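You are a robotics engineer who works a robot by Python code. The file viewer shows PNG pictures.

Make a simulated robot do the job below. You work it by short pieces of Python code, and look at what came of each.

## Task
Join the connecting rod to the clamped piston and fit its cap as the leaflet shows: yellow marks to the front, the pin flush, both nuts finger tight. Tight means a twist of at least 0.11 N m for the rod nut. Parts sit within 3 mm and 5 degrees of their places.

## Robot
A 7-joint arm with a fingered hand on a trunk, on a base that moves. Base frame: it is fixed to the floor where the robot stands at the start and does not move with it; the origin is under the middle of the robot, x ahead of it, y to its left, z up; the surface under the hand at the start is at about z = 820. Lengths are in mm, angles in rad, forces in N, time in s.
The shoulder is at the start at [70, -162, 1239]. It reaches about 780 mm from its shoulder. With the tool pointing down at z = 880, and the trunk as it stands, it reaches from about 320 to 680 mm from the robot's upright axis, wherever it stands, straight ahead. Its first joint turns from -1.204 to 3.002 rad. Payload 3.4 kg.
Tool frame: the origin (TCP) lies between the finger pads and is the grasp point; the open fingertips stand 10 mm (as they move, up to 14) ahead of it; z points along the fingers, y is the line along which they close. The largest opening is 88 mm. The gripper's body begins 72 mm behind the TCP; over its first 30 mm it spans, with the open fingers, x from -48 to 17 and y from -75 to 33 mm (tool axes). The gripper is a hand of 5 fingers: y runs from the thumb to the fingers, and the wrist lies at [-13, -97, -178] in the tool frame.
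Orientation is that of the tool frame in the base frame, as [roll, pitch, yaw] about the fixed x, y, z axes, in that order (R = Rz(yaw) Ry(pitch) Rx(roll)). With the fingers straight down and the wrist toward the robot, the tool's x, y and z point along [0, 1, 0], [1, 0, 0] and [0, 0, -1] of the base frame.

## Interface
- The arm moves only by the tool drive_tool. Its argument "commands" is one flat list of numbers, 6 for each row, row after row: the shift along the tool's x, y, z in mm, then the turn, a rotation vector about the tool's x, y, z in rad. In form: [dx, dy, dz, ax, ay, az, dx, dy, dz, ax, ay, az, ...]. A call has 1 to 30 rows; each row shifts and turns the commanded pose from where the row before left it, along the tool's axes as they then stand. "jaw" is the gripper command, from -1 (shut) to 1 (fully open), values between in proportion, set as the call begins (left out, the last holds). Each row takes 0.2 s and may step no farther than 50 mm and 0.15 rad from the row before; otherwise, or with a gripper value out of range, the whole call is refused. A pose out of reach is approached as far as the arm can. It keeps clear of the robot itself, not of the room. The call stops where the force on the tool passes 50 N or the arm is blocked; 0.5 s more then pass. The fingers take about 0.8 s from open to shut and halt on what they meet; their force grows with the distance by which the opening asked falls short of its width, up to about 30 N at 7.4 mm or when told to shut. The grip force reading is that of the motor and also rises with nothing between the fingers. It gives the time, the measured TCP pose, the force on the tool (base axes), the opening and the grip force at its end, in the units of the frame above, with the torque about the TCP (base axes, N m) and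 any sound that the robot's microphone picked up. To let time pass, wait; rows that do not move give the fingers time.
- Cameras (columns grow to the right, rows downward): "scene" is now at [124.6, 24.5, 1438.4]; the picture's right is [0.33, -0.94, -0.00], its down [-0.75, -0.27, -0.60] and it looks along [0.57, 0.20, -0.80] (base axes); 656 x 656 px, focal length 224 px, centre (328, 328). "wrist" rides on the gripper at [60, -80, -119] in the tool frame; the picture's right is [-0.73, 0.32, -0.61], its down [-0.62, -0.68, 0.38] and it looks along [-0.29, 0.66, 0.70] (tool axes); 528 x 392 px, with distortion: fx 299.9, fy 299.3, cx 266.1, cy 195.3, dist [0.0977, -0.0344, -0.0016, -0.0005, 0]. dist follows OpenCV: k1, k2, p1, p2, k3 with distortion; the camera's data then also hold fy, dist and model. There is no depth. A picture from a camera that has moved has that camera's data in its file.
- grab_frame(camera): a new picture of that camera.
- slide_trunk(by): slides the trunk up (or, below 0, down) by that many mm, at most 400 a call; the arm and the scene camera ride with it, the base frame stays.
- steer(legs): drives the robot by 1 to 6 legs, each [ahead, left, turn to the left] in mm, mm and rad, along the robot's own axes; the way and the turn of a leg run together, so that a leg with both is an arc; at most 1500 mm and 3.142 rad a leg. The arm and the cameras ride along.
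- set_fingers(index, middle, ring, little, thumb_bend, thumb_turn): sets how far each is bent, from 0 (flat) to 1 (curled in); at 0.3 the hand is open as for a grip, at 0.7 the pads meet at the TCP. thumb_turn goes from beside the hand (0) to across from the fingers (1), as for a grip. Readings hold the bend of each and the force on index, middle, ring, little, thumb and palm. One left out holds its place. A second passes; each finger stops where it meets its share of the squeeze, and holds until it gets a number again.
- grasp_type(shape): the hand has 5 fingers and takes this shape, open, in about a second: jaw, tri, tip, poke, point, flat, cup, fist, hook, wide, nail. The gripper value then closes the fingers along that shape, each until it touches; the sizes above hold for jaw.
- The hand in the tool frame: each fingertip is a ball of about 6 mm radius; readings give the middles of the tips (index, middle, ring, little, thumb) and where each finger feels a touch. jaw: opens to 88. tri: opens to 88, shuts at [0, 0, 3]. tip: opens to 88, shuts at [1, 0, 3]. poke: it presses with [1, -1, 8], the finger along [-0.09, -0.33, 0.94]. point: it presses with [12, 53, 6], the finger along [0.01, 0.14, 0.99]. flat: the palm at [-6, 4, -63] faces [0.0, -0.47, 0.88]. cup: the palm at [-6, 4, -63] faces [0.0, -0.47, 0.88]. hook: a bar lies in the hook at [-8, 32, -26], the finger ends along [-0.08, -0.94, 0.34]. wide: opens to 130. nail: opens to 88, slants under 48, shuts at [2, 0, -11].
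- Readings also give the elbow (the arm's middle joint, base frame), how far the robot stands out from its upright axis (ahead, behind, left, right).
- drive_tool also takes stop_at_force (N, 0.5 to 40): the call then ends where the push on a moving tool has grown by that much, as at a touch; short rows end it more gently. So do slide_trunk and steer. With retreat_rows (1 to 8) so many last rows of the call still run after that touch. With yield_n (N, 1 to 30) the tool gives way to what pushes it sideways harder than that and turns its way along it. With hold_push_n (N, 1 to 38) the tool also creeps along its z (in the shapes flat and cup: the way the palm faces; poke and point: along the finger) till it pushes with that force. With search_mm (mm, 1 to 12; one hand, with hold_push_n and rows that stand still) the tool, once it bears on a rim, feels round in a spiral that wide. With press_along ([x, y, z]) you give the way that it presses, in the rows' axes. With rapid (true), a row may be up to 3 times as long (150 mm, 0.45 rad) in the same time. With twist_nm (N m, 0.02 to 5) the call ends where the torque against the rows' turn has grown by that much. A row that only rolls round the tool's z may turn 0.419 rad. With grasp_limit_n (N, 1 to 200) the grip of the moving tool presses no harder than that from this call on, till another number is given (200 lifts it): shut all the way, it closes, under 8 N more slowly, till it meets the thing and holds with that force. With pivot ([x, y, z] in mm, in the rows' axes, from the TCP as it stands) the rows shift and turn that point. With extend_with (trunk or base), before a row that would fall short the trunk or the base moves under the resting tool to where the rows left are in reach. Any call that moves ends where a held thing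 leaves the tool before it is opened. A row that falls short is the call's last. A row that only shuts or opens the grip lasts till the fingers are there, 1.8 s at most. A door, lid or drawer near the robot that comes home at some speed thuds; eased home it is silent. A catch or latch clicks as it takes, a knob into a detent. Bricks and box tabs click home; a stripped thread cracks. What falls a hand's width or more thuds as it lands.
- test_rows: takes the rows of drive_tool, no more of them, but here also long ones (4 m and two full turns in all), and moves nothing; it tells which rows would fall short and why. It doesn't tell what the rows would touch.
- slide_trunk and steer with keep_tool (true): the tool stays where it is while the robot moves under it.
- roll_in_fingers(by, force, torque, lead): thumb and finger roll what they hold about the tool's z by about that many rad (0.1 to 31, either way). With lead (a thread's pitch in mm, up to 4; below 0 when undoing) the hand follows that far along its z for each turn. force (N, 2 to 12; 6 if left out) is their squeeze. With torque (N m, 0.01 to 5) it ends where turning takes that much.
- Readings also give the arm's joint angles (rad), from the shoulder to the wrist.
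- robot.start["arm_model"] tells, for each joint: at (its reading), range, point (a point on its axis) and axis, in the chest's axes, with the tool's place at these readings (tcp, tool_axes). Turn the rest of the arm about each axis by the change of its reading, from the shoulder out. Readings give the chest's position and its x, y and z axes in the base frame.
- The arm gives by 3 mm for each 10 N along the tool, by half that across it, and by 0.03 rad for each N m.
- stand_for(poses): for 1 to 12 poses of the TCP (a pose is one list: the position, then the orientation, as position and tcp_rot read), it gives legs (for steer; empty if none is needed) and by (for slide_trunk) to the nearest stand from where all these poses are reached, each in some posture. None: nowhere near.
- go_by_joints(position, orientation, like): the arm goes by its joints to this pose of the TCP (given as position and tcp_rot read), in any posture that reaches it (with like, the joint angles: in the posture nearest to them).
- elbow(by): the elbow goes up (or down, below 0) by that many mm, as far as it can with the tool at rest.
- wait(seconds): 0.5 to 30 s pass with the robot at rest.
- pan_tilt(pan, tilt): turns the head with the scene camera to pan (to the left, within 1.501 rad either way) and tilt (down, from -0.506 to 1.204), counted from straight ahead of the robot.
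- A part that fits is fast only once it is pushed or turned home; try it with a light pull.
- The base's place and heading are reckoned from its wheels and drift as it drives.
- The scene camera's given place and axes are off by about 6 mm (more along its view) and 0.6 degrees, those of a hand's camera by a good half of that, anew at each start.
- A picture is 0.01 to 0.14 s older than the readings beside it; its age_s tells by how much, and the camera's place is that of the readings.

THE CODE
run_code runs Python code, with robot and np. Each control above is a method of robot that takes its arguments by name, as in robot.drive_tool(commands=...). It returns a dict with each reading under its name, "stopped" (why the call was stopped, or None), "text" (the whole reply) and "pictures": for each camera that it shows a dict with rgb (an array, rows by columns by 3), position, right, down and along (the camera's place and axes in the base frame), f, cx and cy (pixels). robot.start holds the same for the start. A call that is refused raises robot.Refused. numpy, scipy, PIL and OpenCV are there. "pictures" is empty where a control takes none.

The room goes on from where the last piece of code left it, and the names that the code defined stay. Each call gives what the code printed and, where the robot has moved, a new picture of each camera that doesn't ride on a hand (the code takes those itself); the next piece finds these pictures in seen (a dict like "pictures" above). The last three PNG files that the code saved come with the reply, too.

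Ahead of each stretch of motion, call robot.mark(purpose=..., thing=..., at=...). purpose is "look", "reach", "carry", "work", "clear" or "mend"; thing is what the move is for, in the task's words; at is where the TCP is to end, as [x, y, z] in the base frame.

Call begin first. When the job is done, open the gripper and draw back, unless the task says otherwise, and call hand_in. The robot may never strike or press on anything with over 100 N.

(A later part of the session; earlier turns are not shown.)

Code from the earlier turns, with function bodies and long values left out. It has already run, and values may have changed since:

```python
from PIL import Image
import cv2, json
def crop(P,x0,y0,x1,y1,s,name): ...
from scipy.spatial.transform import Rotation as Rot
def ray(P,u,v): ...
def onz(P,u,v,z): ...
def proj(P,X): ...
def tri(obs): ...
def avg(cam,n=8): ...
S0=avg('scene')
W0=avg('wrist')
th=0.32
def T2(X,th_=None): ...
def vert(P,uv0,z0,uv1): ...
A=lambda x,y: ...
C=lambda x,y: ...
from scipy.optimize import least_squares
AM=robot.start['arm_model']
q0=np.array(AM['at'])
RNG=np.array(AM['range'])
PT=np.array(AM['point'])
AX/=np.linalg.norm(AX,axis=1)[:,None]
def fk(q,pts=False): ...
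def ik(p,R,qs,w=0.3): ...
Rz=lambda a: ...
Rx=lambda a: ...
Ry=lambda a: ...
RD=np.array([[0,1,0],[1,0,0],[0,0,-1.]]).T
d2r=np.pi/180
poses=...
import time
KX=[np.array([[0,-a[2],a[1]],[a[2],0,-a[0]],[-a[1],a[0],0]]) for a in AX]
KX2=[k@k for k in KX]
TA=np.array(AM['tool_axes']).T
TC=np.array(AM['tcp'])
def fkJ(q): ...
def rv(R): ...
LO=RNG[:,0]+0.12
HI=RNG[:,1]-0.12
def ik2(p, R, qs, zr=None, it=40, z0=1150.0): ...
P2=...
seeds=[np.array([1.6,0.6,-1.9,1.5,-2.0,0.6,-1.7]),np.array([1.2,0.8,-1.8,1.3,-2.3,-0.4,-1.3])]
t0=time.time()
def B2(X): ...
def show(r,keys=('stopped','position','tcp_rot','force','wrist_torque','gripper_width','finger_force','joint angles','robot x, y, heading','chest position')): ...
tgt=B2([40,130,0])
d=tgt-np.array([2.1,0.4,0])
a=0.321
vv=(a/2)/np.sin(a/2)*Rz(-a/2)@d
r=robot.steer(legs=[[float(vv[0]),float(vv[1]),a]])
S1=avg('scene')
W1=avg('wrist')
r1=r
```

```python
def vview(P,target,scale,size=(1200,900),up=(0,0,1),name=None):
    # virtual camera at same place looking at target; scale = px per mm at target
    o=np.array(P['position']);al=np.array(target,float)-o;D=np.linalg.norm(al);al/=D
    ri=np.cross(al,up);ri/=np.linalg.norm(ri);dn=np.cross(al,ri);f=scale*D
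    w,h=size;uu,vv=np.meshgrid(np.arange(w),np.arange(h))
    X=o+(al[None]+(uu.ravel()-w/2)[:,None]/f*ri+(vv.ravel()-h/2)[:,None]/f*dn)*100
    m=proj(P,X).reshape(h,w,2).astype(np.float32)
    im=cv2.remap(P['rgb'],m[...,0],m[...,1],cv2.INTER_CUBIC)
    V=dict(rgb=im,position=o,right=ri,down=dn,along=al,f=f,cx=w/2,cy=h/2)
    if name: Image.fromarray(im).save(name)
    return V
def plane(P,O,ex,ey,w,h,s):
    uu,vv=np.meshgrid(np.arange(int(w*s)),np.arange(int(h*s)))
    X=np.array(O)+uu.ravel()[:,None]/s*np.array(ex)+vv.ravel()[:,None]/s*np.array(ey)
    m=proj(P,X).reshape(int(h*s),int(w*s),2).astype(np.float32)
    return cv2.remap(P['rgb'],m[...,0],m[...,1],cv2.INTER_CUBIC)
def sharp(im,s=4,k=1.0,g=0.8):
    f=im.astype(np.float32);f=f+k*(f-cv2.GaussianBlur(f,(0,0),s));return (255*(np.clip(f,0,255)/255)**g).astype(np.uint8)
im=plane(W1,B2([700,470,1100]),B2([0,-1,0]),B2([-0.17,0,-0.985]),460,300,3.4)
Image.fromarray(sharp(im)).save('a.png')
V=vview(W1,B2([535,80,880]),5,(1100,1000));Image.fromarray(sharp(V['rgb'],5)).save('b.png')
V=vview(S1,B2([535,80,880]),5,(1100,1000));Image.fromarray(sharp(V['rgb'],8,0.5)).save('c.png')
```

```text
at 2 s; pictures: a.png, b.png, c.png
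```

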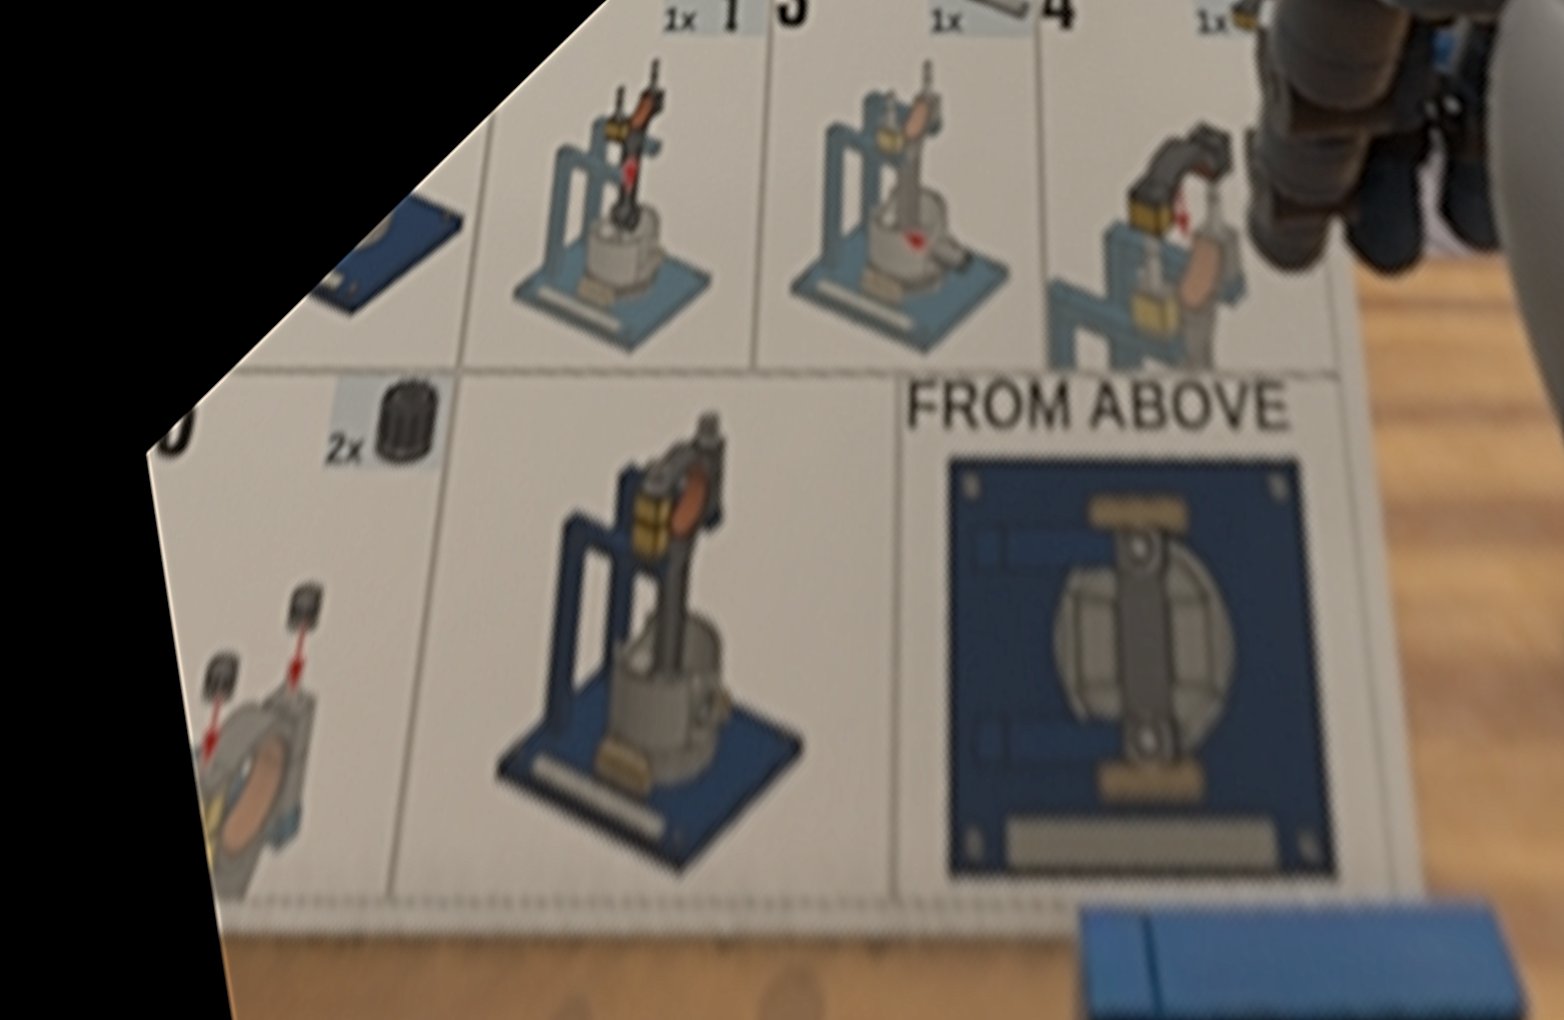

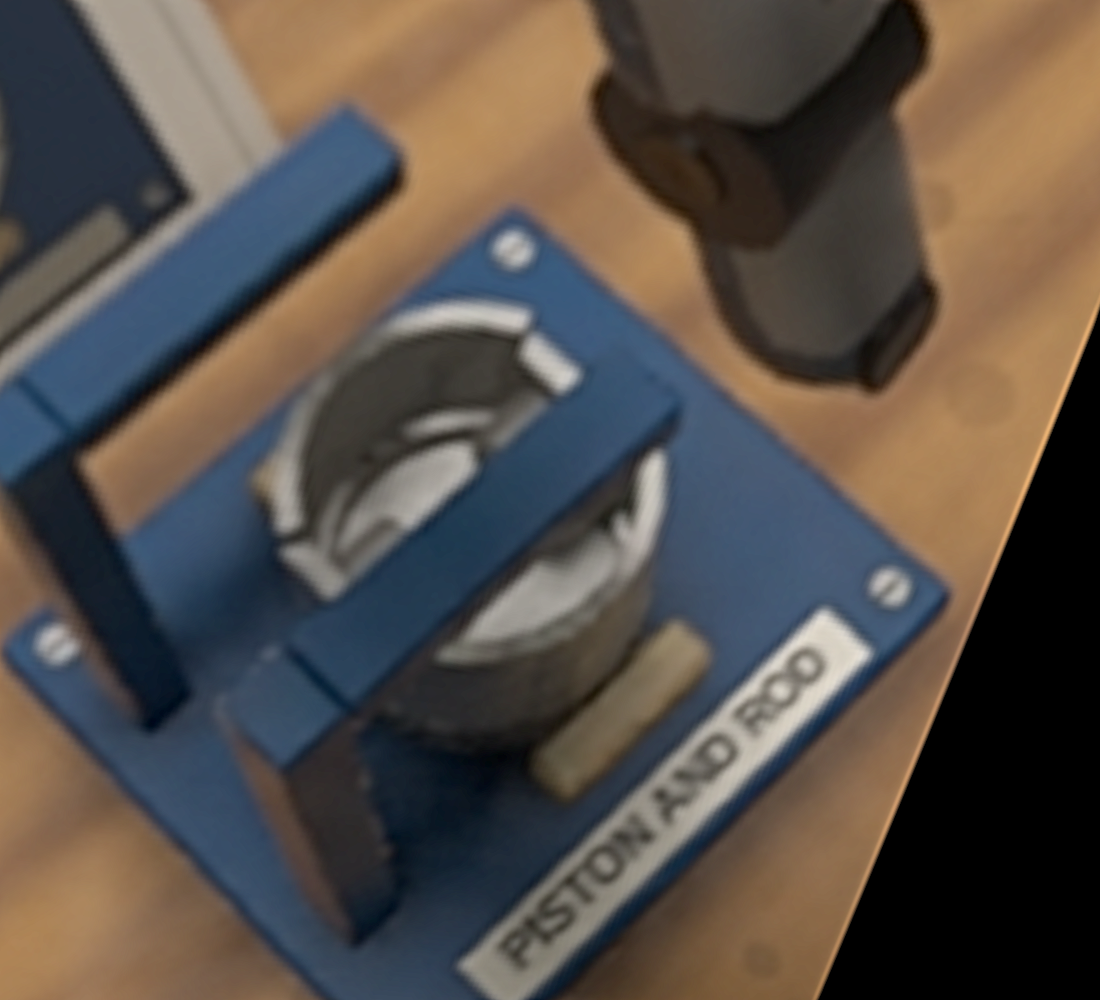

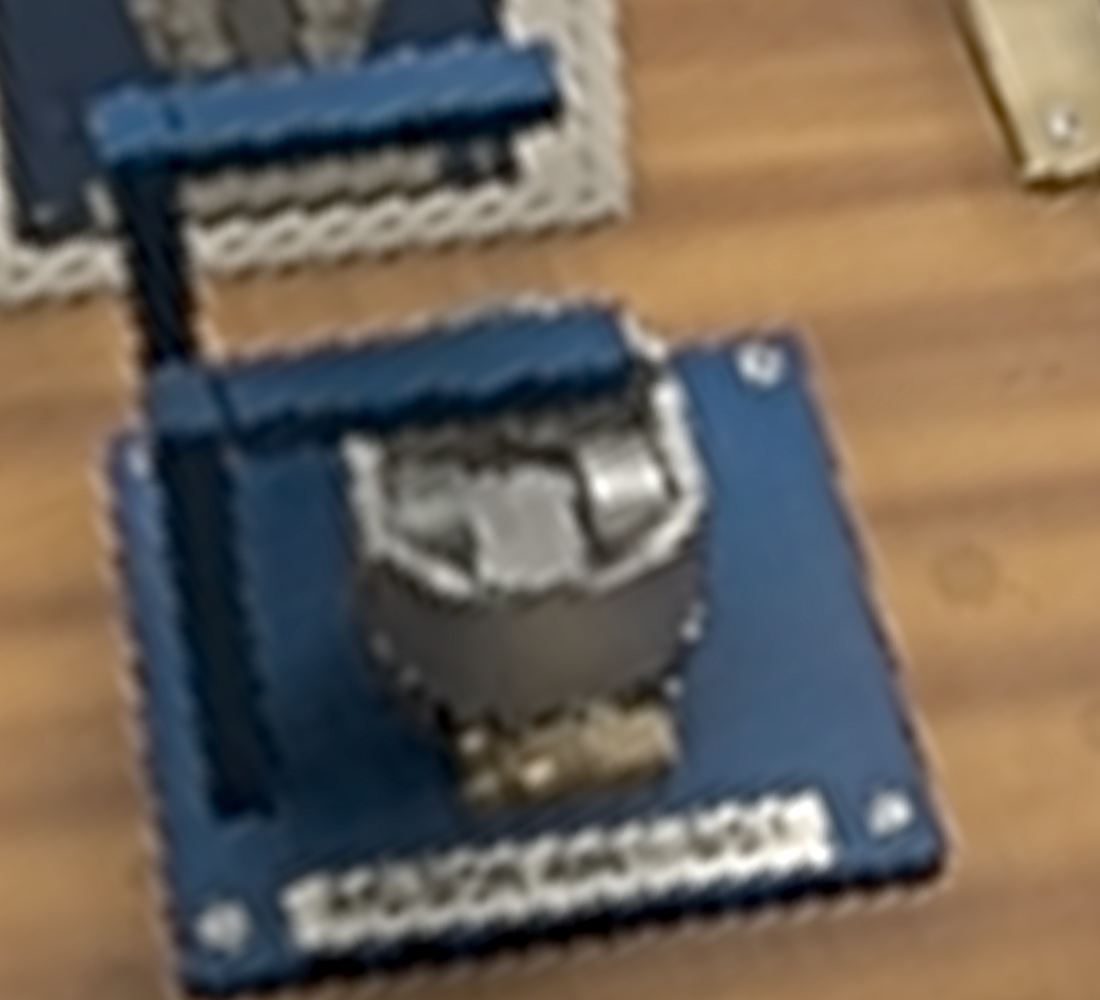

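```python
st=T2(r1['chest position']); print(st)
def feas(p,R,z,sd=None):
    pr=np.array(p,float)-[st[0],st[1],0]
    return min((ik2(pr,R,s,(z,z),it=60) for s in (sd or seeds)),key=lambda r:round(r[2]))
seeds.append(np.array([1.6,0.0,-2.3,1.6,-2.0,1.2,-1.6]))
for z in (1060,1100,1140,1180,1220):
    out=[]
    for p,a in (((545,-300,836),35),((545,-300,836),45),((545,-200,945),-45),((543,0,1030),-45),((543,75,1030),-45),((543,75,980),-45),((543,75,1030),-55),((543,75,980),-55)):
        q,_,e=feas(p,Rx(a*d2r)@RD,z);out.append('%3d'%e)
    print(z,out)
for p,a in (((545,-300,836),45),((545,-200,945),-45),((543,0,1030),-45),((543,75,980),-45)):
    print(feas(p,Rx(a*d2r)@RD,1140))
print('cap')
for z in (1100,1180,1260,1340):
  print(z,[(a,int(feas((597,343,835),Rx(a*d2r)@RD,z)[2]),int(feas((543,75,1030),Rz(-np.pi/2)@Rx(a*d2r)@RD,z)[2]),'|',int(feas((597,343,835),Rz(np.pi/2)@Rx(a*d2r)@RD,z)[2])) for a in (-30,0,15,30)])
```

```text
[  38.55  126.5  1238.7 ]
1060 [' 65', ' 35', ' 27', '  3', '  0', '  0', ' 23', ' 29']
1100 [' 47', ' 13', ' 25', '  8', '  0', '  0', ' 27', ' 37']
1140 [' 22', '  0', ' 22', ' 16', '  0', ' 10', ' 35', ' 49']
1180 ['  0', '  5', ' 19', ' 26', '  7', ' 22', ' 46', ' 61']
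1220 ['  0', ' 19', ' 15', ' 35', ' 19', ' 33', ' 58', ' 72']
(array([ 1.4 ,  1.02, -2.45,  0.66, -2.69, -1.09, -1.01]), np.float64(1140.0), np.float64(0.1623631067064985))
(array([ 2.06,  0.89, -2.45,  1.98, -2.44,  1.29, -2.08]), np.float64(1140.0), np.float64(22.741525042797196))
(array([ 2.36,  0.13, -2.45,  1.94, -1.76,  1.29, -1.81]), np.float64(1140.0), np.float64(16.838787068490387))
(array([ 2.23, -0.14, -2.45,  1.78, -1.67,  1.29, -1.68]), np.float64(1140.0), np.float64(10.590716584559182))
cap
1100 [(-30, 98, 164, '|', 4), (0, 10, 70, '|', 78), (15, 0, 30, '|', 101), (30, 0, 0, '|', 121)]
1180 [(-30, 125, 139, '|', 4), (0, 26, 49, '|', 82), (15, 0, 15, '|', 121), (30, 0, 1, '|', 136)]
1260 [(-30, 107, 120, '|', 14), (0, 38, 35, '|', 90), (15, 9, 11, '|', 124), (30, 0, 16, '|', 160)]
1340 [(-30, 131, 106, '|', 46), (0, 66, 28, '|', 108), (15, 44, 14, '|', 148), (30, 32, 32, '|', 175)]
at 2 s; pictures: none, as the robot has not moved
```

```python
LAST=r1
def cur():
    return np.array(LAST['position'],float),Rot.from_euler('xyz',LAST['tcp_rot']).as_matrix()
def curT():
    p,R=cur();return Rz(-th)@p,Rz(-th)@R
def rows_from(poses,start=None):
    p,R=start or curT();out=[]
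    for p2,R2 in poses:
        out+=list(R.T@(np.array(p2)-p))+list(Rot.from_matrix(R.T@R2).as_rotvec());p,R=np.array(p2,float),R2
    return [float(x) for x in out]
def path(wps,start=None,step=30,astep=0.11,ease=True):
    # dense polyline through waypoints (table frame), eased at both ends
    p,R=start or curT();W=[(p,R)]+[(np.array(a,float),b) for a,b in wps]
    L=[max(np.linalg.norm(W[i+1][0]-W[i][0])/step,Rot.from_matrix(W[i][1].T@W[i+1][1]).magnitude()/astep,1e-6) for i in range(len(W)-1)]
    c=np.r_[0,np.cumsum(L)];n=int(np.ceil(c[-1]))
    if ease and n>=2:
        w=np.ones(n+1);w[0]=w[-1]=0.5
    else: w=np.ones(max(n,1))
    s=np.cumsum(w)/w.sum()*c[-1];out=[]
    for x in s:
        i=min(np.searchsorted(c,x-1e-9,side='right')-1,len(L)-1);i=max(i,0);f=(x-c[i])/L[i]
        out.append((W[i][0]+(W[i+1][0]-W[i][0])*f,W[i][1]@Rot.from_rotvec(f*Rot.from_matrix(W[i][1].T@W[i+1][1]).as_rotvec()).as_matrix()))
    return out
def do(r):
    global LAST
    LAST=r;p,R=curT()
    print('stop:',r['stopped'],'| pos',p,'rot(deg vs down)',np.degrees(Rot.from_matrix(R@RD.T).as_rotvec()),'| F',Rz(-th)@np.array(r['force']),'T',Rz(-th)@np.array(r['wrist_torque']),'| w',r['gripper_width'],'gf',r['finger_force'],r['finger forces'],'| q',r['joint angles'],'chest z',r['chest position'][2],'t',r['clock'])
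    for k in r:
        if k not in robot.start: print('   ',k,':',r[k])
    return r
def go(wps,step=30,astep=0.11,ease=True,start=None,**kw):
    return do(robot.drive_tool(commands=rows_from(path(wps,start,step,astep,ease),start),**kw))
def test(wps,start=None):
    r=robot.test_rows(commands=rows_from([(np.array(a,float),b) for a,b in wps],start));print(r['text']);return r
PICS={}
def snap(n,cams=('wrist',)):
    for c in cams:
        P=avg(c,6);P['tcp']=cur();P['read']={k:v for k,v in LAST.items() if k not in('pictures',)};PICS[c[0].upper()+n]=P
for n,P,r in (('W0',W0,robot.start),('S0',S0,robot.start),('W1',W1,r1),('S1',S1,r1)):
    P['tcp']=(np.array(r['position']),Rot.from_euler('xyz',r['tcp_rot']).as_matrix());P['read']=r;PICS[n]=P
robot.mark(purpose='reach',thing='connecting rod',at=B2([495,137,1065]).tolist())
do(robot.slide_trunk(by=-100));snap('2',('wrist','scene'))
crop(PICS['W2'],0,0,528,392,2,'a.png')
Ra=lambda a:Rx(a*d2r)@RD
test([((500,0,1050),Ra(15)),((510,-130,1000),Ra(35)),((540,-300,900),Ra(45)),((545,-300,836),Ra(45)),((545,-270,910),Ra(0)),((545,-190,945),Ra(-45)),((543,0,1030),Ra(-45)),((543,75,1030),Ra(-45)),((543,75,980),Ra(-45))])
```

```text
stop: None | pos [ 494.97  140.32 1066.  ] rot(deg vs down) [0.17 0.09 0.36] | F [ 0.32 -0.63  0.4 ] T [-0.01  0.    0.04] | w 87.3 gf 0.1 [0.1, 0.1, 0.0, 0.1, 0.1, 0.0] | q [2.093, 0.421, -1.768, 2.056, -1.789, 1.407, -1.475] chest z 1138.6 t 3.4
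would fall short: row 3, 4, 5 (row 3: joint 7 at its end (1 is at the shoulder); short by 130.0 mm and 0.105 rad; another posture of the arm reaches the last pose; with extend_with the robot looks for a place from which the rows are in reach)
fingertips at the last pose, as now bent (base frame): [[537.0, 260.0, 975.0], [541.0, 250.0, 984.0], [544.0, 243.0, 996.0], [541.0, 244.0, 1017.0], [444.0, 226.0, 979.0]]
at 3 s; pictures: scene, a.png
```

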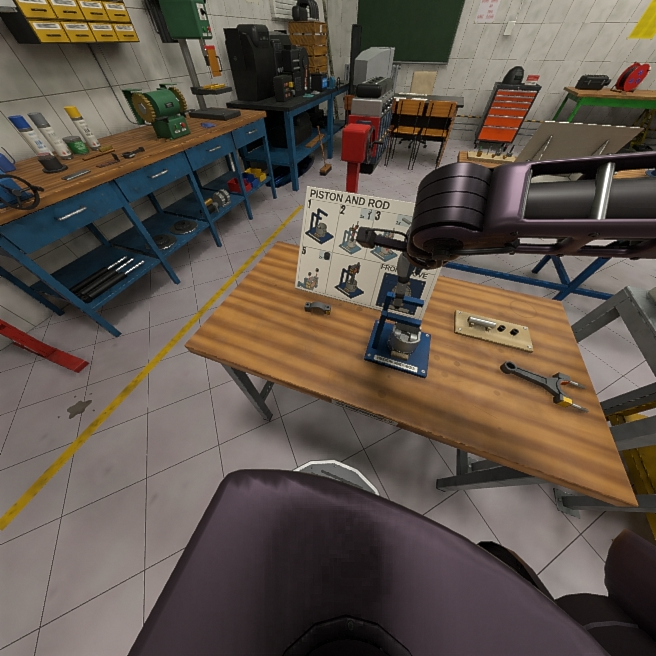

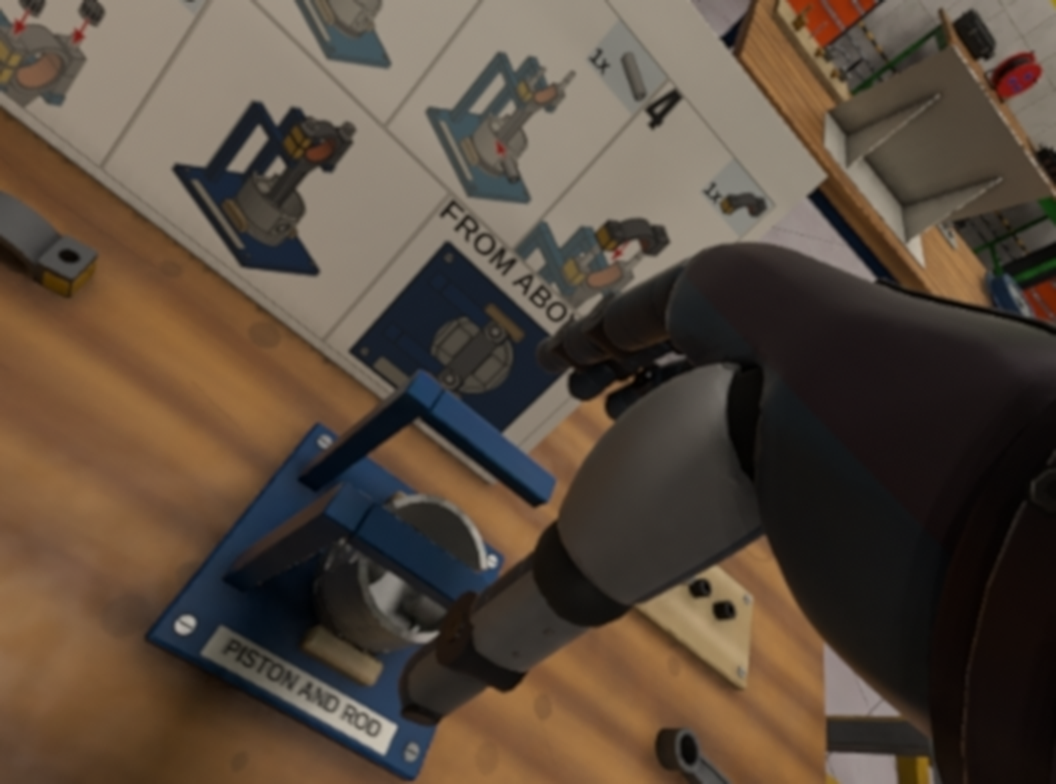

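```python
def chest():
    return Rz(-th)@np.array(LAST['chest position']),Rz(-th)@np.array(LAST['chest axes']).T
def fkT(q):
    c,Rc=chest();p,R,J,L=fkJ(np.array(q));return c+Rc@p,Rc@R,c+L@Rc.T
def ikT(p,R,qs,mar=0.08,dz=0):
    global LO,HI
    LO=RNG[:,0]+mar;HI=RNG[:,1]-mar;LO[3]=0.35
    c,Rc=chest();q,z,e=ik2(Rc.T@(np.array(p,float)-c),Rc.T@R,np.array(qs,float),(dz,dz),it=80);return q,e
qn=np.array(LAST['joint angles']);print(fkT(qn)[:2],curT())
qp,e=ikT((545,-300,836),Ra(45),[1.4,1.02,-2.45,0.66,-2.69,-1.09,-1.01]);print(qp,e)
qh,e=ikT((545,-300,900),Ra(45),qp);print(qh,e)
wp=[]
for s in np.linspace(0,1,11)[1:]:
    q=qn+(qh-qn)*s;p,R,L=fkT(q);wp.append((p,R));print(p,np.degrees(Rot.from_matrix(R@RD.T).as_rotvec()),L[3],q)
r=test(wp+[((545,-300,836),Ra(45))]);print(r.keys())
test([((545,-300,1050),Ra(45)),((545,-300,836),Ra(45))])
test([((500,100,1066),Ra(45)),((545,-300,950),Ra(45)),((545,-300,836),Ra(45))])
test([((545,-300,950),Ra(0)),((545,-300,836),Ra(45))])
for a in (0,15,30,45):
    test([((500,0,1050),Ra(a/2)),((545,-300,900),Ra(a)),((545,-300,836),Ra(a))])
```

```text
(array([ 494.32,  140.99, 1065.9 ]), array([[-0.,  1.,  0.],
       [ 1.,  0.,  0.],
       [ 0.,  0., -1.]])) (array([ 494.97,  140.32, 1066.  ]), array([[-0.01,  1.  , -0.  ],
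       [ 1.  ,  0.01,  0.  ],
       [ 0.  , -0.  , -1.  ]]))
[ 1.4   1.03 -2.45  0.65 -2.69 -1.1  -1.01] 0.16514838888453692
[ 1.56  1.07 -2.49  0.66 -2.78 -1.17 -0.9 ] 16.97867646578096
[ 556.51  145.9  1061.51] [14.53 -1.95 -4.48] [ 368.14 -149.58 1261.17] [ 2.04  0.49 -1.84  1.92 -1.89  1.15 -1.42]
[ 618.83  129.19 1058.81] [26.58 -5.62 -8.29] [ 367.29 -168.3  1241.95] [ 1.99  0.55 -1.91  1.78 -1.99  0.89 -1.36]
[ 673.28   92.7  1053.85] [ 36.   -10.31 -10.73] [ 363.9  -186.53 1222.78] [ 1.93  0.61 -1.98  1.64 -2.09  0.63 -1.3 ]
[ 713.34   41.41 1044.03] [ 42.72 -15.13 -11.48] [ 358.   -204.18 1203.96] [ 1.88  0.68 -2.06  1.5  -2.19  0.38 -1.24]
[ 734.94  -18.48 1028.  ] [ 46.89 -19.06 -10.56] [ 349.61 -221.13 1185.78] [ 1.83  0.74 -2.13  1.36 -2.29  0.12 -1.19]
[ 736.42  -81.38 1005.53] [ 48.86 -21.11  -8.26] [ 338.83 -237.3  1168.54] [ 1.77  0.81 -2.2   1.22 -2.39 -0.14 -1.13]
[ 717.8  -143.36  977.57] [ 49.2  -20.53  -5.19] [ 325.78 -252.59 1152.51] [ 1.72  0.87 -2.27  1.08 -2.48 -0.4  -1.07]
[ 679.91 -202.32  946.52] [ 48.55 -16.88  -2.1 ] [ 310.61 -266.91 1137.97] [ 1.67  0.94 -2.34  0.94 -2.58 -0.65 -1.01]
[ 624.11 -257.34  916.43] [ 47.56 -10.1    0.23] [ 293.51 -280.17 1125.16] [ 1.61  1.   -2.41  0.8  -2.68 -0.91 -0.96]
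[ 552.62 -307.63  892.8 ] [46.76 -0.47  1.08] [ 274.71 -292.28 1114.3 ] [ 1.56  1.07 -2.49  0.66 -2.78 -1.17 -0.9 ]
every row is in reach
fingertips at the last pose, as now bent (base frame): [[656.0, -93.0, 839.0], [660.0, -102.0, 828.0], [664.0, -113.0, 820.0], [668.0, -133.0, 822.0], [563.0, -128.0, 836.0]]
dict_keys(['stopped', 'text', 'every row is in reach', 'fingertips at the last pose, as now bent (base frame)', 'pictures'])
would fall short: row 1, 2 (row 1: joint 6, 7 at its end (1 is at the shoulder); short by 29.0 mm and 0.052 rad; another posture of the arm reaches the last pose; with extend_with the robot looks for a place from which the rows are in reach)
fingertips at the last pose, as now bent (base frame): [[656.0, -93.0, 839.0], [660.0, -102.0, 828.0], [664.0, -113.0, 820.0], [668.0, -133.0, 823.0], [563.0, -128.0, 836.0]]
would fall short: row 2, 3 (row 2: joint 6, 7 at its end (1 is at the shoulder); short by 64.0 mm and 0.0 rad; another posture of the arm reaches the last pose; with extend_with the robot looks for a place from which the rows are in reach)
fingertips at the last pose, as now bent (base frame): [[656.0, -93.0, 839.0], [660.0, -102.0, 828.0], [664.0, -113.0, 820.0], [668.0, -133.0, 822.0], [563.0, -128.0, 836.0]]
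would fall short: row 2 (row 2: joint 7 at its end (1 is at the shoulder); short by 94.0 mm and 0.646 rad; another posture of the arm reaches the last pose; with extend_with the robot looks for a place from which the rows are in reach)
fingertips at the last pose, as now bent (base frame): [[656.0, -93.0, 839.0], [660.0, -102.0, 828.0], [664.0, -113.0, 820.0], [668.0, -133.0, 823.0], [563.0, -128.0, 836.0]]
every row is in reach
fingertips at the last pose, as now bent (base frame): [[656.0, -93.0, 835.0], [661.0, -106.0, 834.0], [666.0, -119.0, 837.0], [668.0, -132.0, 853.0], [563.0, -129.0, 835.0]]
would fall short: row 2, 3 (row 2: joint 7 at its end (1 is at the shoulder); short by 34.0 mm and 0.017 rad; another posture of the arm reaches the last pose; with extend_with the robot looks for a place from which the rows are in reach)
fingertips at the last pose, as now bent (base frame): [[656.0, -93.0, 836.0], [661.0, -105.0, 831.0], [665.0, -119.0, 831.0], [669.0, -135.0, 843.0], [563.0, -129.0, 835.0]]
would fall short: row 2, 3 (row 2: joint 7 at its end (1 is at the shoulder); short by 82.0 mm and 0.052 rad; another posture of the arm reaches the last pose; with extend_with the robot looks for a place from which the rows are in reach)
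fingertips at the last pose, as now bent (base frame): [[656.0, -93.0, 837.0], [660.0, -104.0, 830.0], [665.0, -116.0, 825.0], [669.0, -135.0, 833.0], [563.0, -128.0, 836.0]]
would fall short: row 2, 3 (row 2: joint 7 at its end (1 is at the shoulder); short by 118.0 mm and 0.122 rad; another posture of the arm reaches the last pose; with extend_with the robot looks for a place from which the rows are in reach)
fingertips at the last pose, as now bent (base frame): [[656.0, -93.0, 839.0], [660.0, -102.0, 828.0], [664.0, -113.0, 820.0], [668.0, -133.0, 822.0], [563.0, -128.0, 836.0]]
at 3 s; pictures: scene
```

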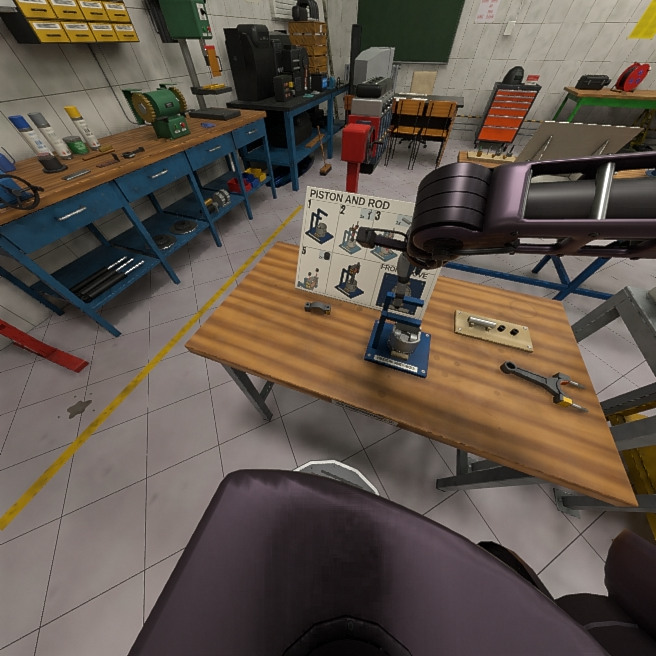

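```python
test([((455,20,1040),Ra(3)),((465,-90,1000),Ra(10)),((500,-220,940),Ra(0)),((545,-300,880),Ra(0)),((545,-300,832),Ra(0)),((545,-270,910),Ra(0)),((545,-190,945),Ra(-45)),((543,-30,1030),Ra(-45)),((543,75,1030),Ra(-45)),((543,75,980),Ra(-45))])
robot.mark(purpose='reach',thing='connecting rod',at=B2([545,-300,832]).tolist())
go([((455,20,1040),Ra(3))],step=40);snap('3')
go([((465,-90,1000),Ra(10))],step=40);snap('4',('wrist','scene'))
crop(PICS['W3'],0,0,528,392,2,'a.png');crop(PICS['W4'],0,0,528,392,2,'b.png')
```

```text
every row is in reach
fingertips at the last pose, as now bent (base frame): [[537.0, 260.0, 975.0], [541.0, 250.0, 984.0], [544.0, 243.0, 996.0], [541.0, 244.0, 1017.0], [444.0, 226.0, 979.0]]
stop: None | pos [ 454.13   20.91 1040.  ] rot(deg vs down) [2.69 0.21 0.07] | F [-0.38  0.76  0.  ] T [0.01 0.04 0.03] | w 87.3 gf 0.1 [0.0, 0.0, 0.1, 0.2, 0.1, 0.0] | q [2.349, 0.82, -2.122, 2.405, -1.855, 1.168, -1.499] chest z 1139.4 t 5.4
    joints allow a turn about the tool's z of : [1.745, -0.873]
stop: None | pos [464.66 -89.41 999.5 ] rot(deg vs down) [10.2  -0.11 -0.17] | F [-0.32  0.32  0.  ] T [ 0.03  0.01 -0.03] | w 87.3 gf 0.1 [0.1, 0.0, 0.1, 0.0, 0.0, 0.0] | q [2.265, 1.344, -2.196, 2.34, -1.923, 1.035, -1.976] chest z 1136.6 t 6.7
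    joints allow a turn about the tool's z of : [1.745, -0.524]
at 7 s; pictures: scene, a.png, b.png
```

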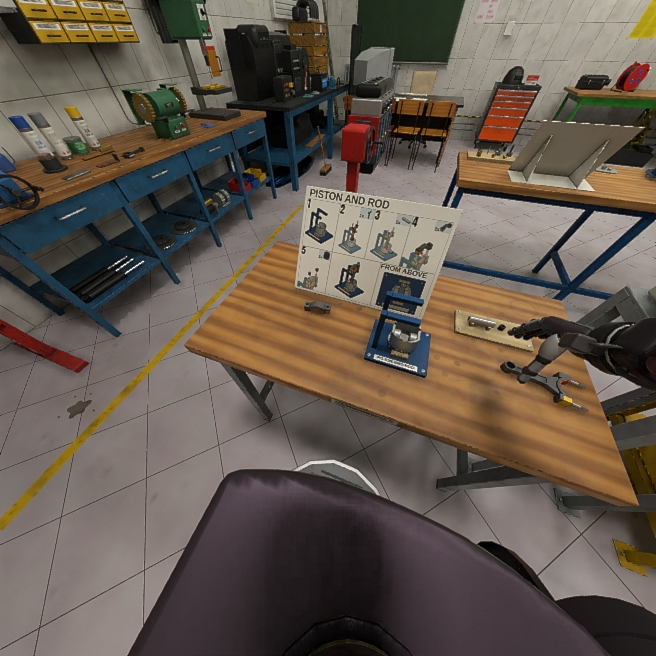

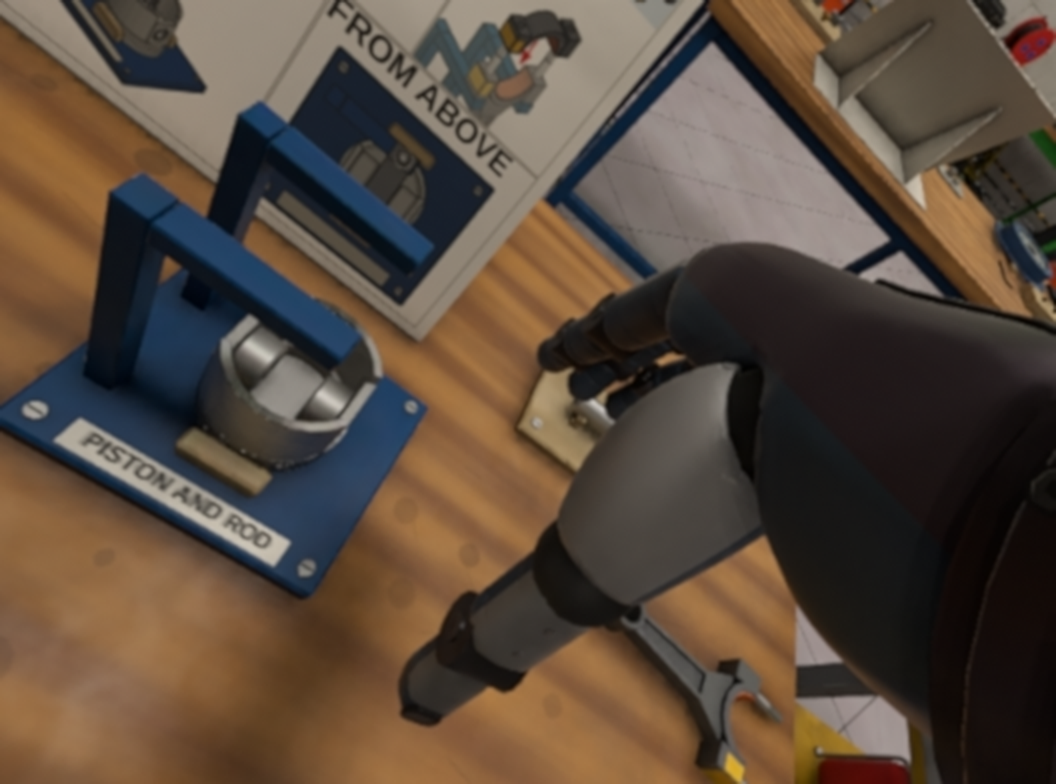

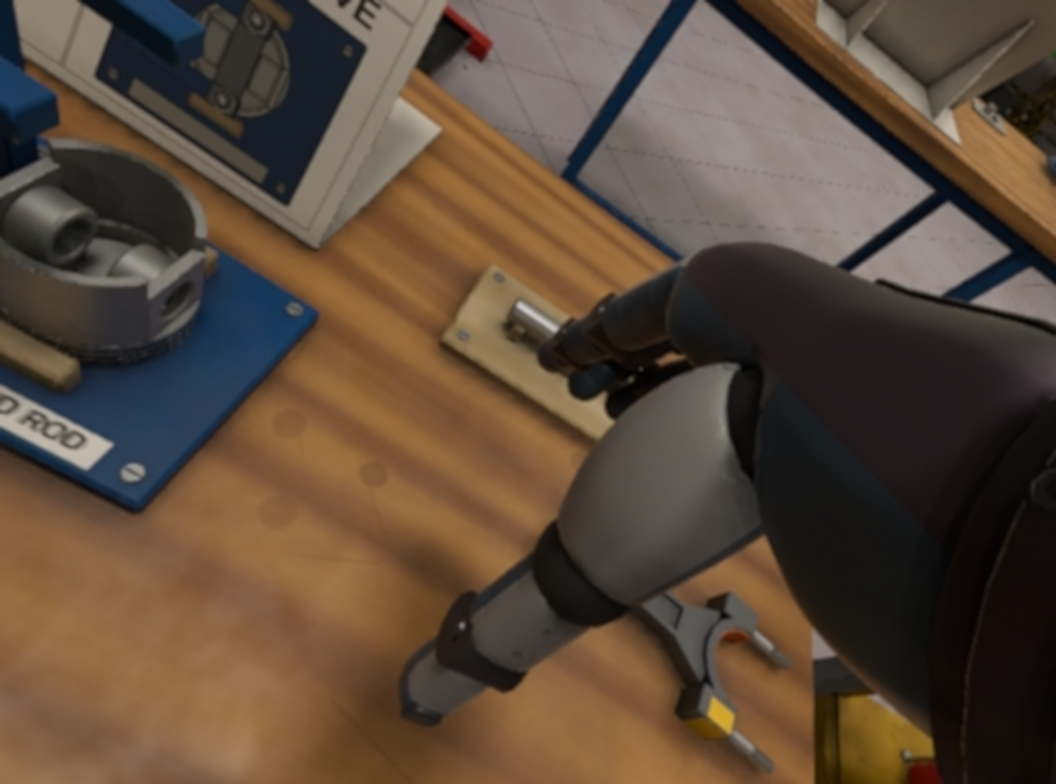

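```python
go([((505,-225,935),Ra(0))],step=40);snap('5',('wrist','scene'))
r=do(robot.grasp_type(shape='tip'));print(r['fingertips'],r['bend']);snap('6',('wrist','scene'))
crop(PICS['W5'],0,0,528,392,2,'a.png');crop(PICS['W6'],0,0,528,392,2,'b.png');crop(PICS['S6'],480,290,656,440,6,'c.png')
```

```text
stop: None | pos [ 507.34 -226.07  934.5 ] rot(deg vs down) [ 0.11 -0.03  0.3 ] | F [ 0.19 -0.7  -0.5 ] T [-0.01  0.    0.  ] | w 87.8 gf 0.0 [0.0, 0.0, 0.0, 0.0, 0.0, 0.1] | q [2.11, 1.457, -2.239, 1.974, -1.953, 0.88, -2.48] chest z 1136.6 t 8.0
    joints allow a turn about the tool's z of : [1.222, -0.175]
stop: None | pos [ 507.02 -225.75  934.7 ] rot(deg vs down) [-0.06  0.03  0.13] | F [ 0.57 -0.5  -0.2 ] T [-0.01  0.01 -0.01] | w 88.1 gf 0.0 [0.0, 0.0, 0.0, 0.1, 0.0, 0.1] | q [2.11, 1.457, -2.239, 1.977, -1.957, 0.881, -2.475] chest z 1136.6 t 8.9
[[1.0, 48.7, 2.7], [-7.2, -3.0, -39.0], [-20.8, -5.9, -42.1], [-30.6, -8.6, -47.7], [-1.0, -49.6, 1.6]] [0.3, 0.92, 0.92, 0.92, 0.33, 0.97]
at 9 s; pictures: scene, a.png, b.png, c.png
```

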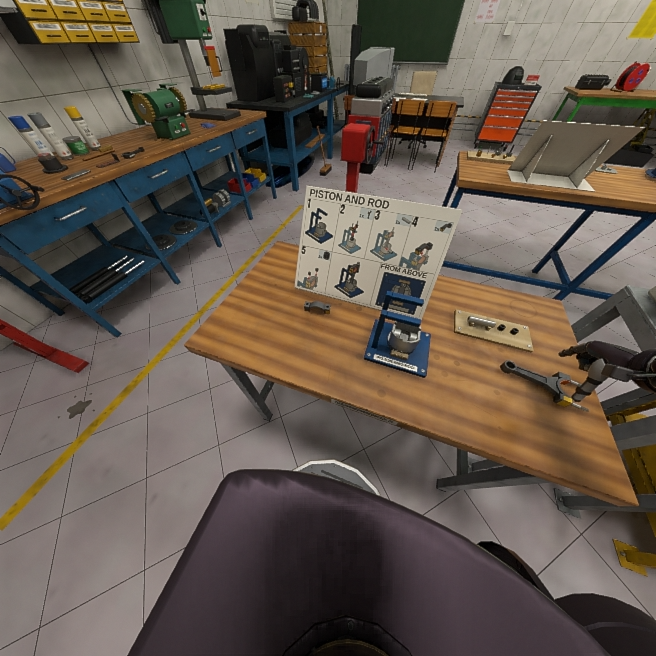

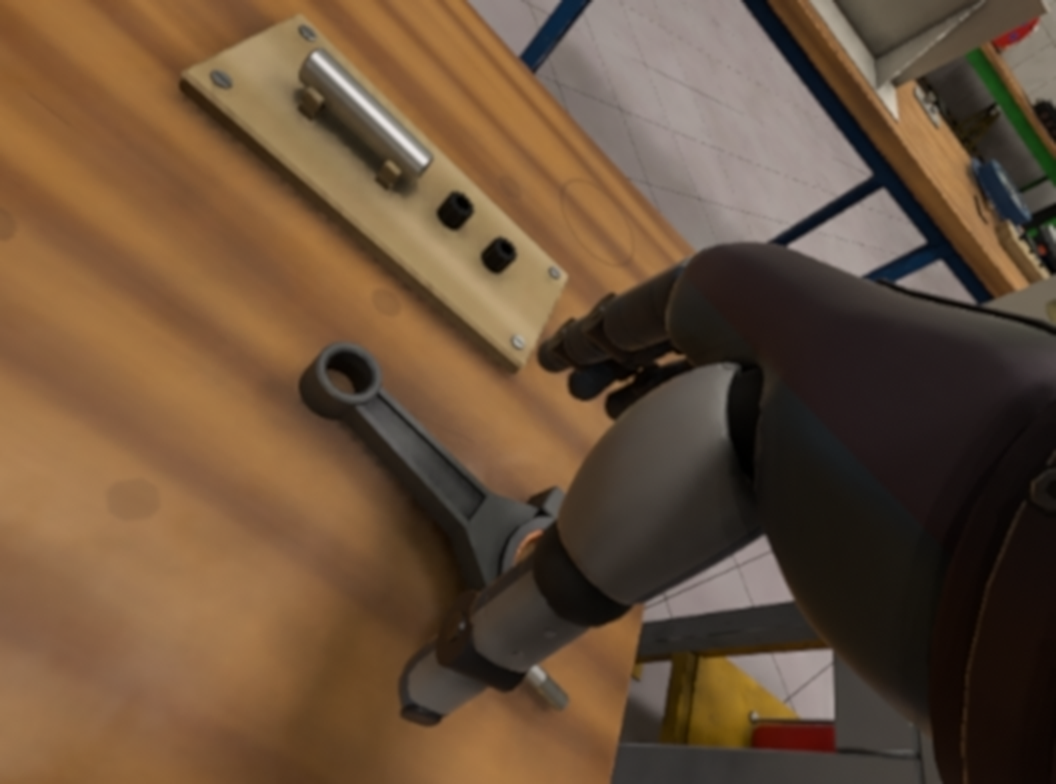

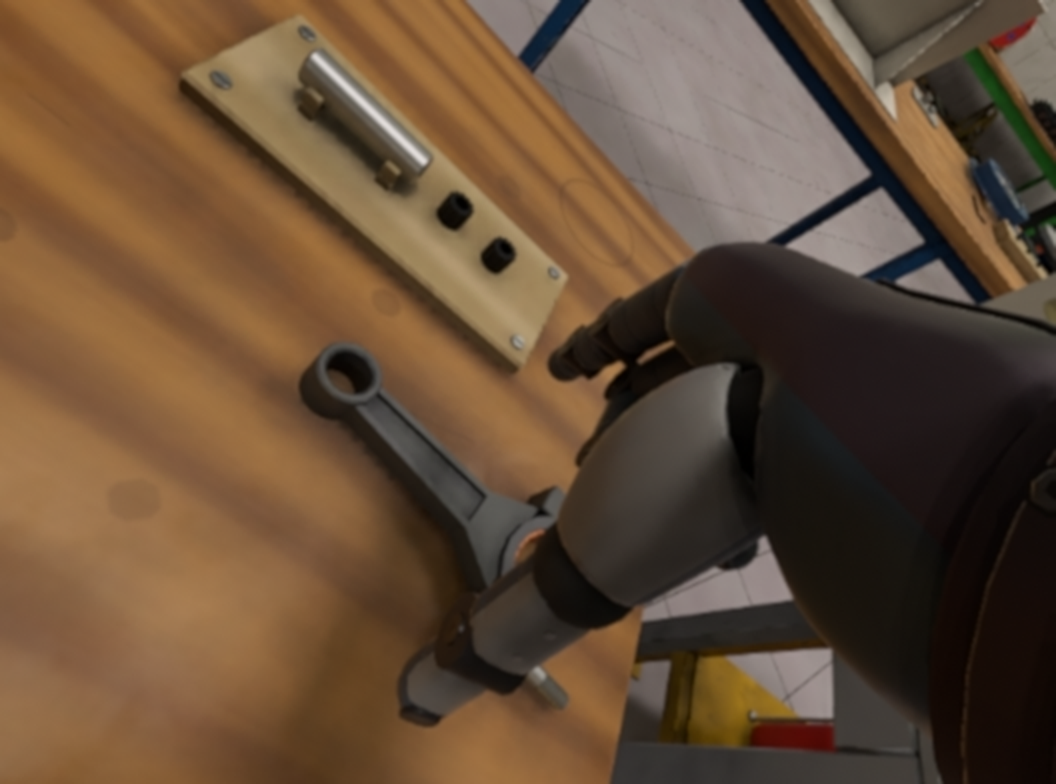

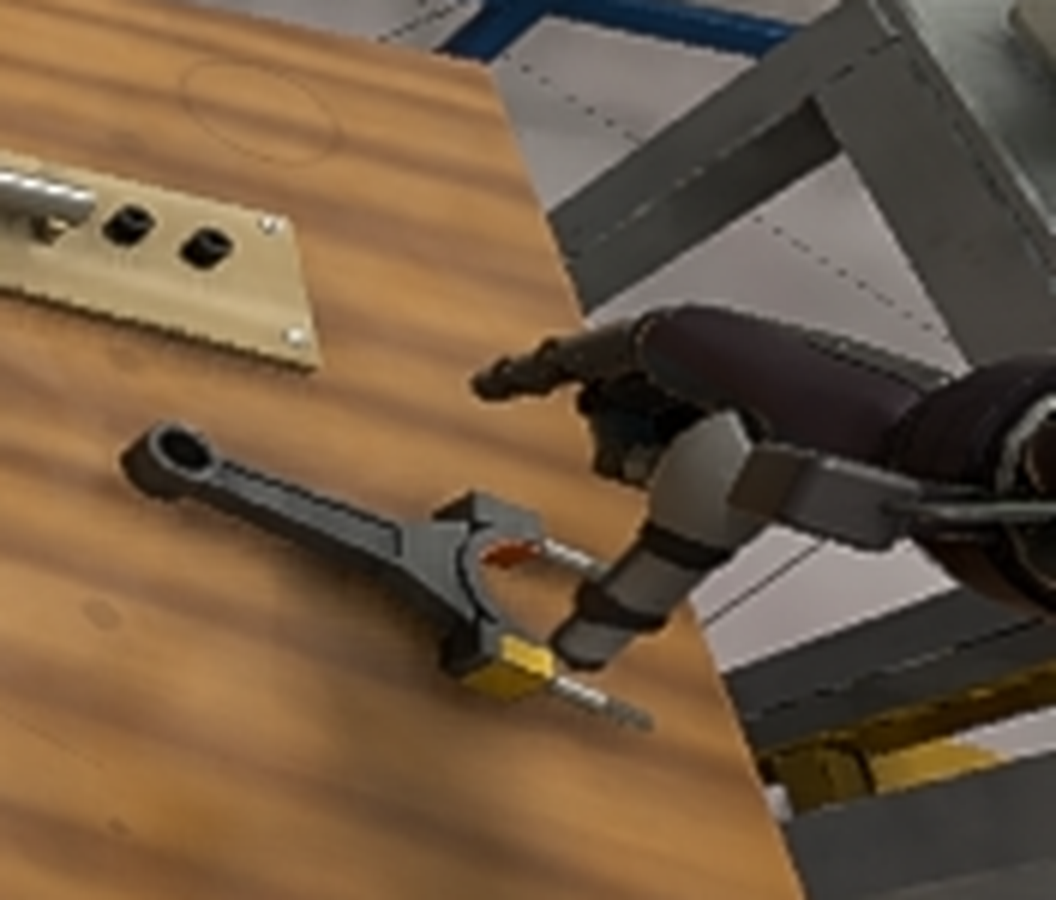

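```python
for n,P in PICS.items():
    if n[0]=='W':
        p,R=P['tcp'];Rc=np.stack([P['right'],P['down'],P['along']],1)
        print(n,R.T@(P['position']-p),np.degrees(Rot.from_matrix(R.T@Rc).as_rotvec()))
    else:
        c=np.array(P['read']['chest position']);Rch=np.array(P['read']['chest axes']).T;Rc=np.stack([P['right'],P['down'],P['along']],1)
        print(n,Rch.T@(P['position']-c),np.degrees(Rot.from_matrix(Rch.T@Rc).as_rotvec()))
# feature seeds (pixel coords in 2x pictures for wrist)
h=lambda x,y:(x/2-.25,y/2-.25)
OBS={'jFL':{'W1':h(142,644),'W2':h(184,624),'W3':h(35,410)},
'jFR':{'W1':h(337,747),'W2':h(412,752),'W3':h(307,568),'W4':h(133,472)},
'jBR':{'W0':h(25,324),'W1':h(420,582),'W2':h(492,562),'W3':h(411,407),'W4':h(295,310)},
'jBL':{'W1':h(270,484),'W2':h(325,441)},
'tFL':{'W0':h(209,317),'W3':h(537,423),'W4':h(463,335),'W5':h(221,79)},
'tBL':{'W0':h(239,253),'W1':h(546,514),'W4':h(499,277),'W5':h(307,33)},
'tFR':{'W0':h(419,402),'W1':h(653,675),'W2':h(741,671),'W5':h(518,342)},
'tBR':{'W0':h(431,343),'W1':h(664,609),'W2':h(747,599),'W5':h(554,273)}}
def patch(P,u,v,r=9,s=10):
    M=np.array([[s,0,(r-u)*s],[0,s,(r-v)*s]],float);return cv2.warpAffine(P['rgb'],M,(2*r*s,2*r*s),flags=cv2.INTER_CUBIC)
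def sheet(OBS,name,r=9,s=8,keys=None):
    rows=[];m=max(len(o) for o in OBS.values())
    for k,o in OBS.items():
        if keys and k not in keys: continue
        row=[]
        for n,(u,v) in o.items():
            im=patch(PICS[n],u,v,r,s).copy();cv2.drawMarker(im,(r*s,r*s),(255,0,0),cv2.MARKER_CROSS,12,1);cv2.putText(im,k+' '+n,(2,12),0,.45,(255,255,0),1);row.append(im)
        row+=[np.zeros_like(row[0])]*(m-len(row));rows.append(np.hstack(row))
    Image.fromarray(np.vstack(rows)).save(name)
for k,o in OBS.items():
    X,e=tri([(PICS[n],*uv) for n,uv in o.items() if n!='W0']);print(k,T2(X),e)
    for n in ('S0','S1','S2','S4','S5'):
        if k!='jBL':o[n]=tuple(proj(PICS[n],X)[0])
sheet(OBS,'a.png')
```

```text
W0 [  58.12  -79.9  -119.19] [-39.34  45.5  136.18]
S0 [124.14  26.42 200.27] [-120.1    84.85  -28.56]
W1 [  59.68  -79.36 -120.34] [-39.21  45.61 136.  ]
S1 [123.96  24.85 199.79] [-120.09   84.87  -28.57]
W2 [  59.56  -78.13 -120.4 ] [-39.4  45.6 136.1]
S2 [123.76  25.71 200.15] [-120.1    84.85  -28.56]
W3 [  59.47  -77.85 -121.36] [-39.2   45.75 136.11]
W4 [  59.37  -78.15 -118.89] [-39.21  45.67 136.12]
S4 [122.08  25.42 200.28] [-120.09   84.84  -28.56]
W5 [  60.5   -78.81 -119.43] [-39.31  45.5  136.13]
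S5 [122.12  25.38 200.29] [-120.1    84.85  -28.57]
W6 [  60.03  -79.2  -119.51] [-39.16  45.72 136.09]
S6 [122.16  25.36 200.27] [-120.1    84.85  -28.56]
jFL [481.05 165.27 836.4 ] [1.12, 0.44, 0.77]
jFR [482.73  26.9  834.77] [1.16, 0.43, 0.78, 0.18]
jBR [601.01  27.85 834.25] [0.77, 0.74, 0.88, 0.59]
jBL [591.07 167.76 852.87] [0.1, 0.1]
tFL [659.55 -58.42 830.74] [1.17, 0.55, 0.63]
tBL [728.03 -57.85 830.19] [0.92, 0.28, 0.63]
tFR [ 661.81 -237.54  828.31] [1.3, 1.08, 0.33]
tBR [ 730.52 -236.71  827.84] [1.57, 1.42, 0.33]
at 9 s; pictures: a.png
```

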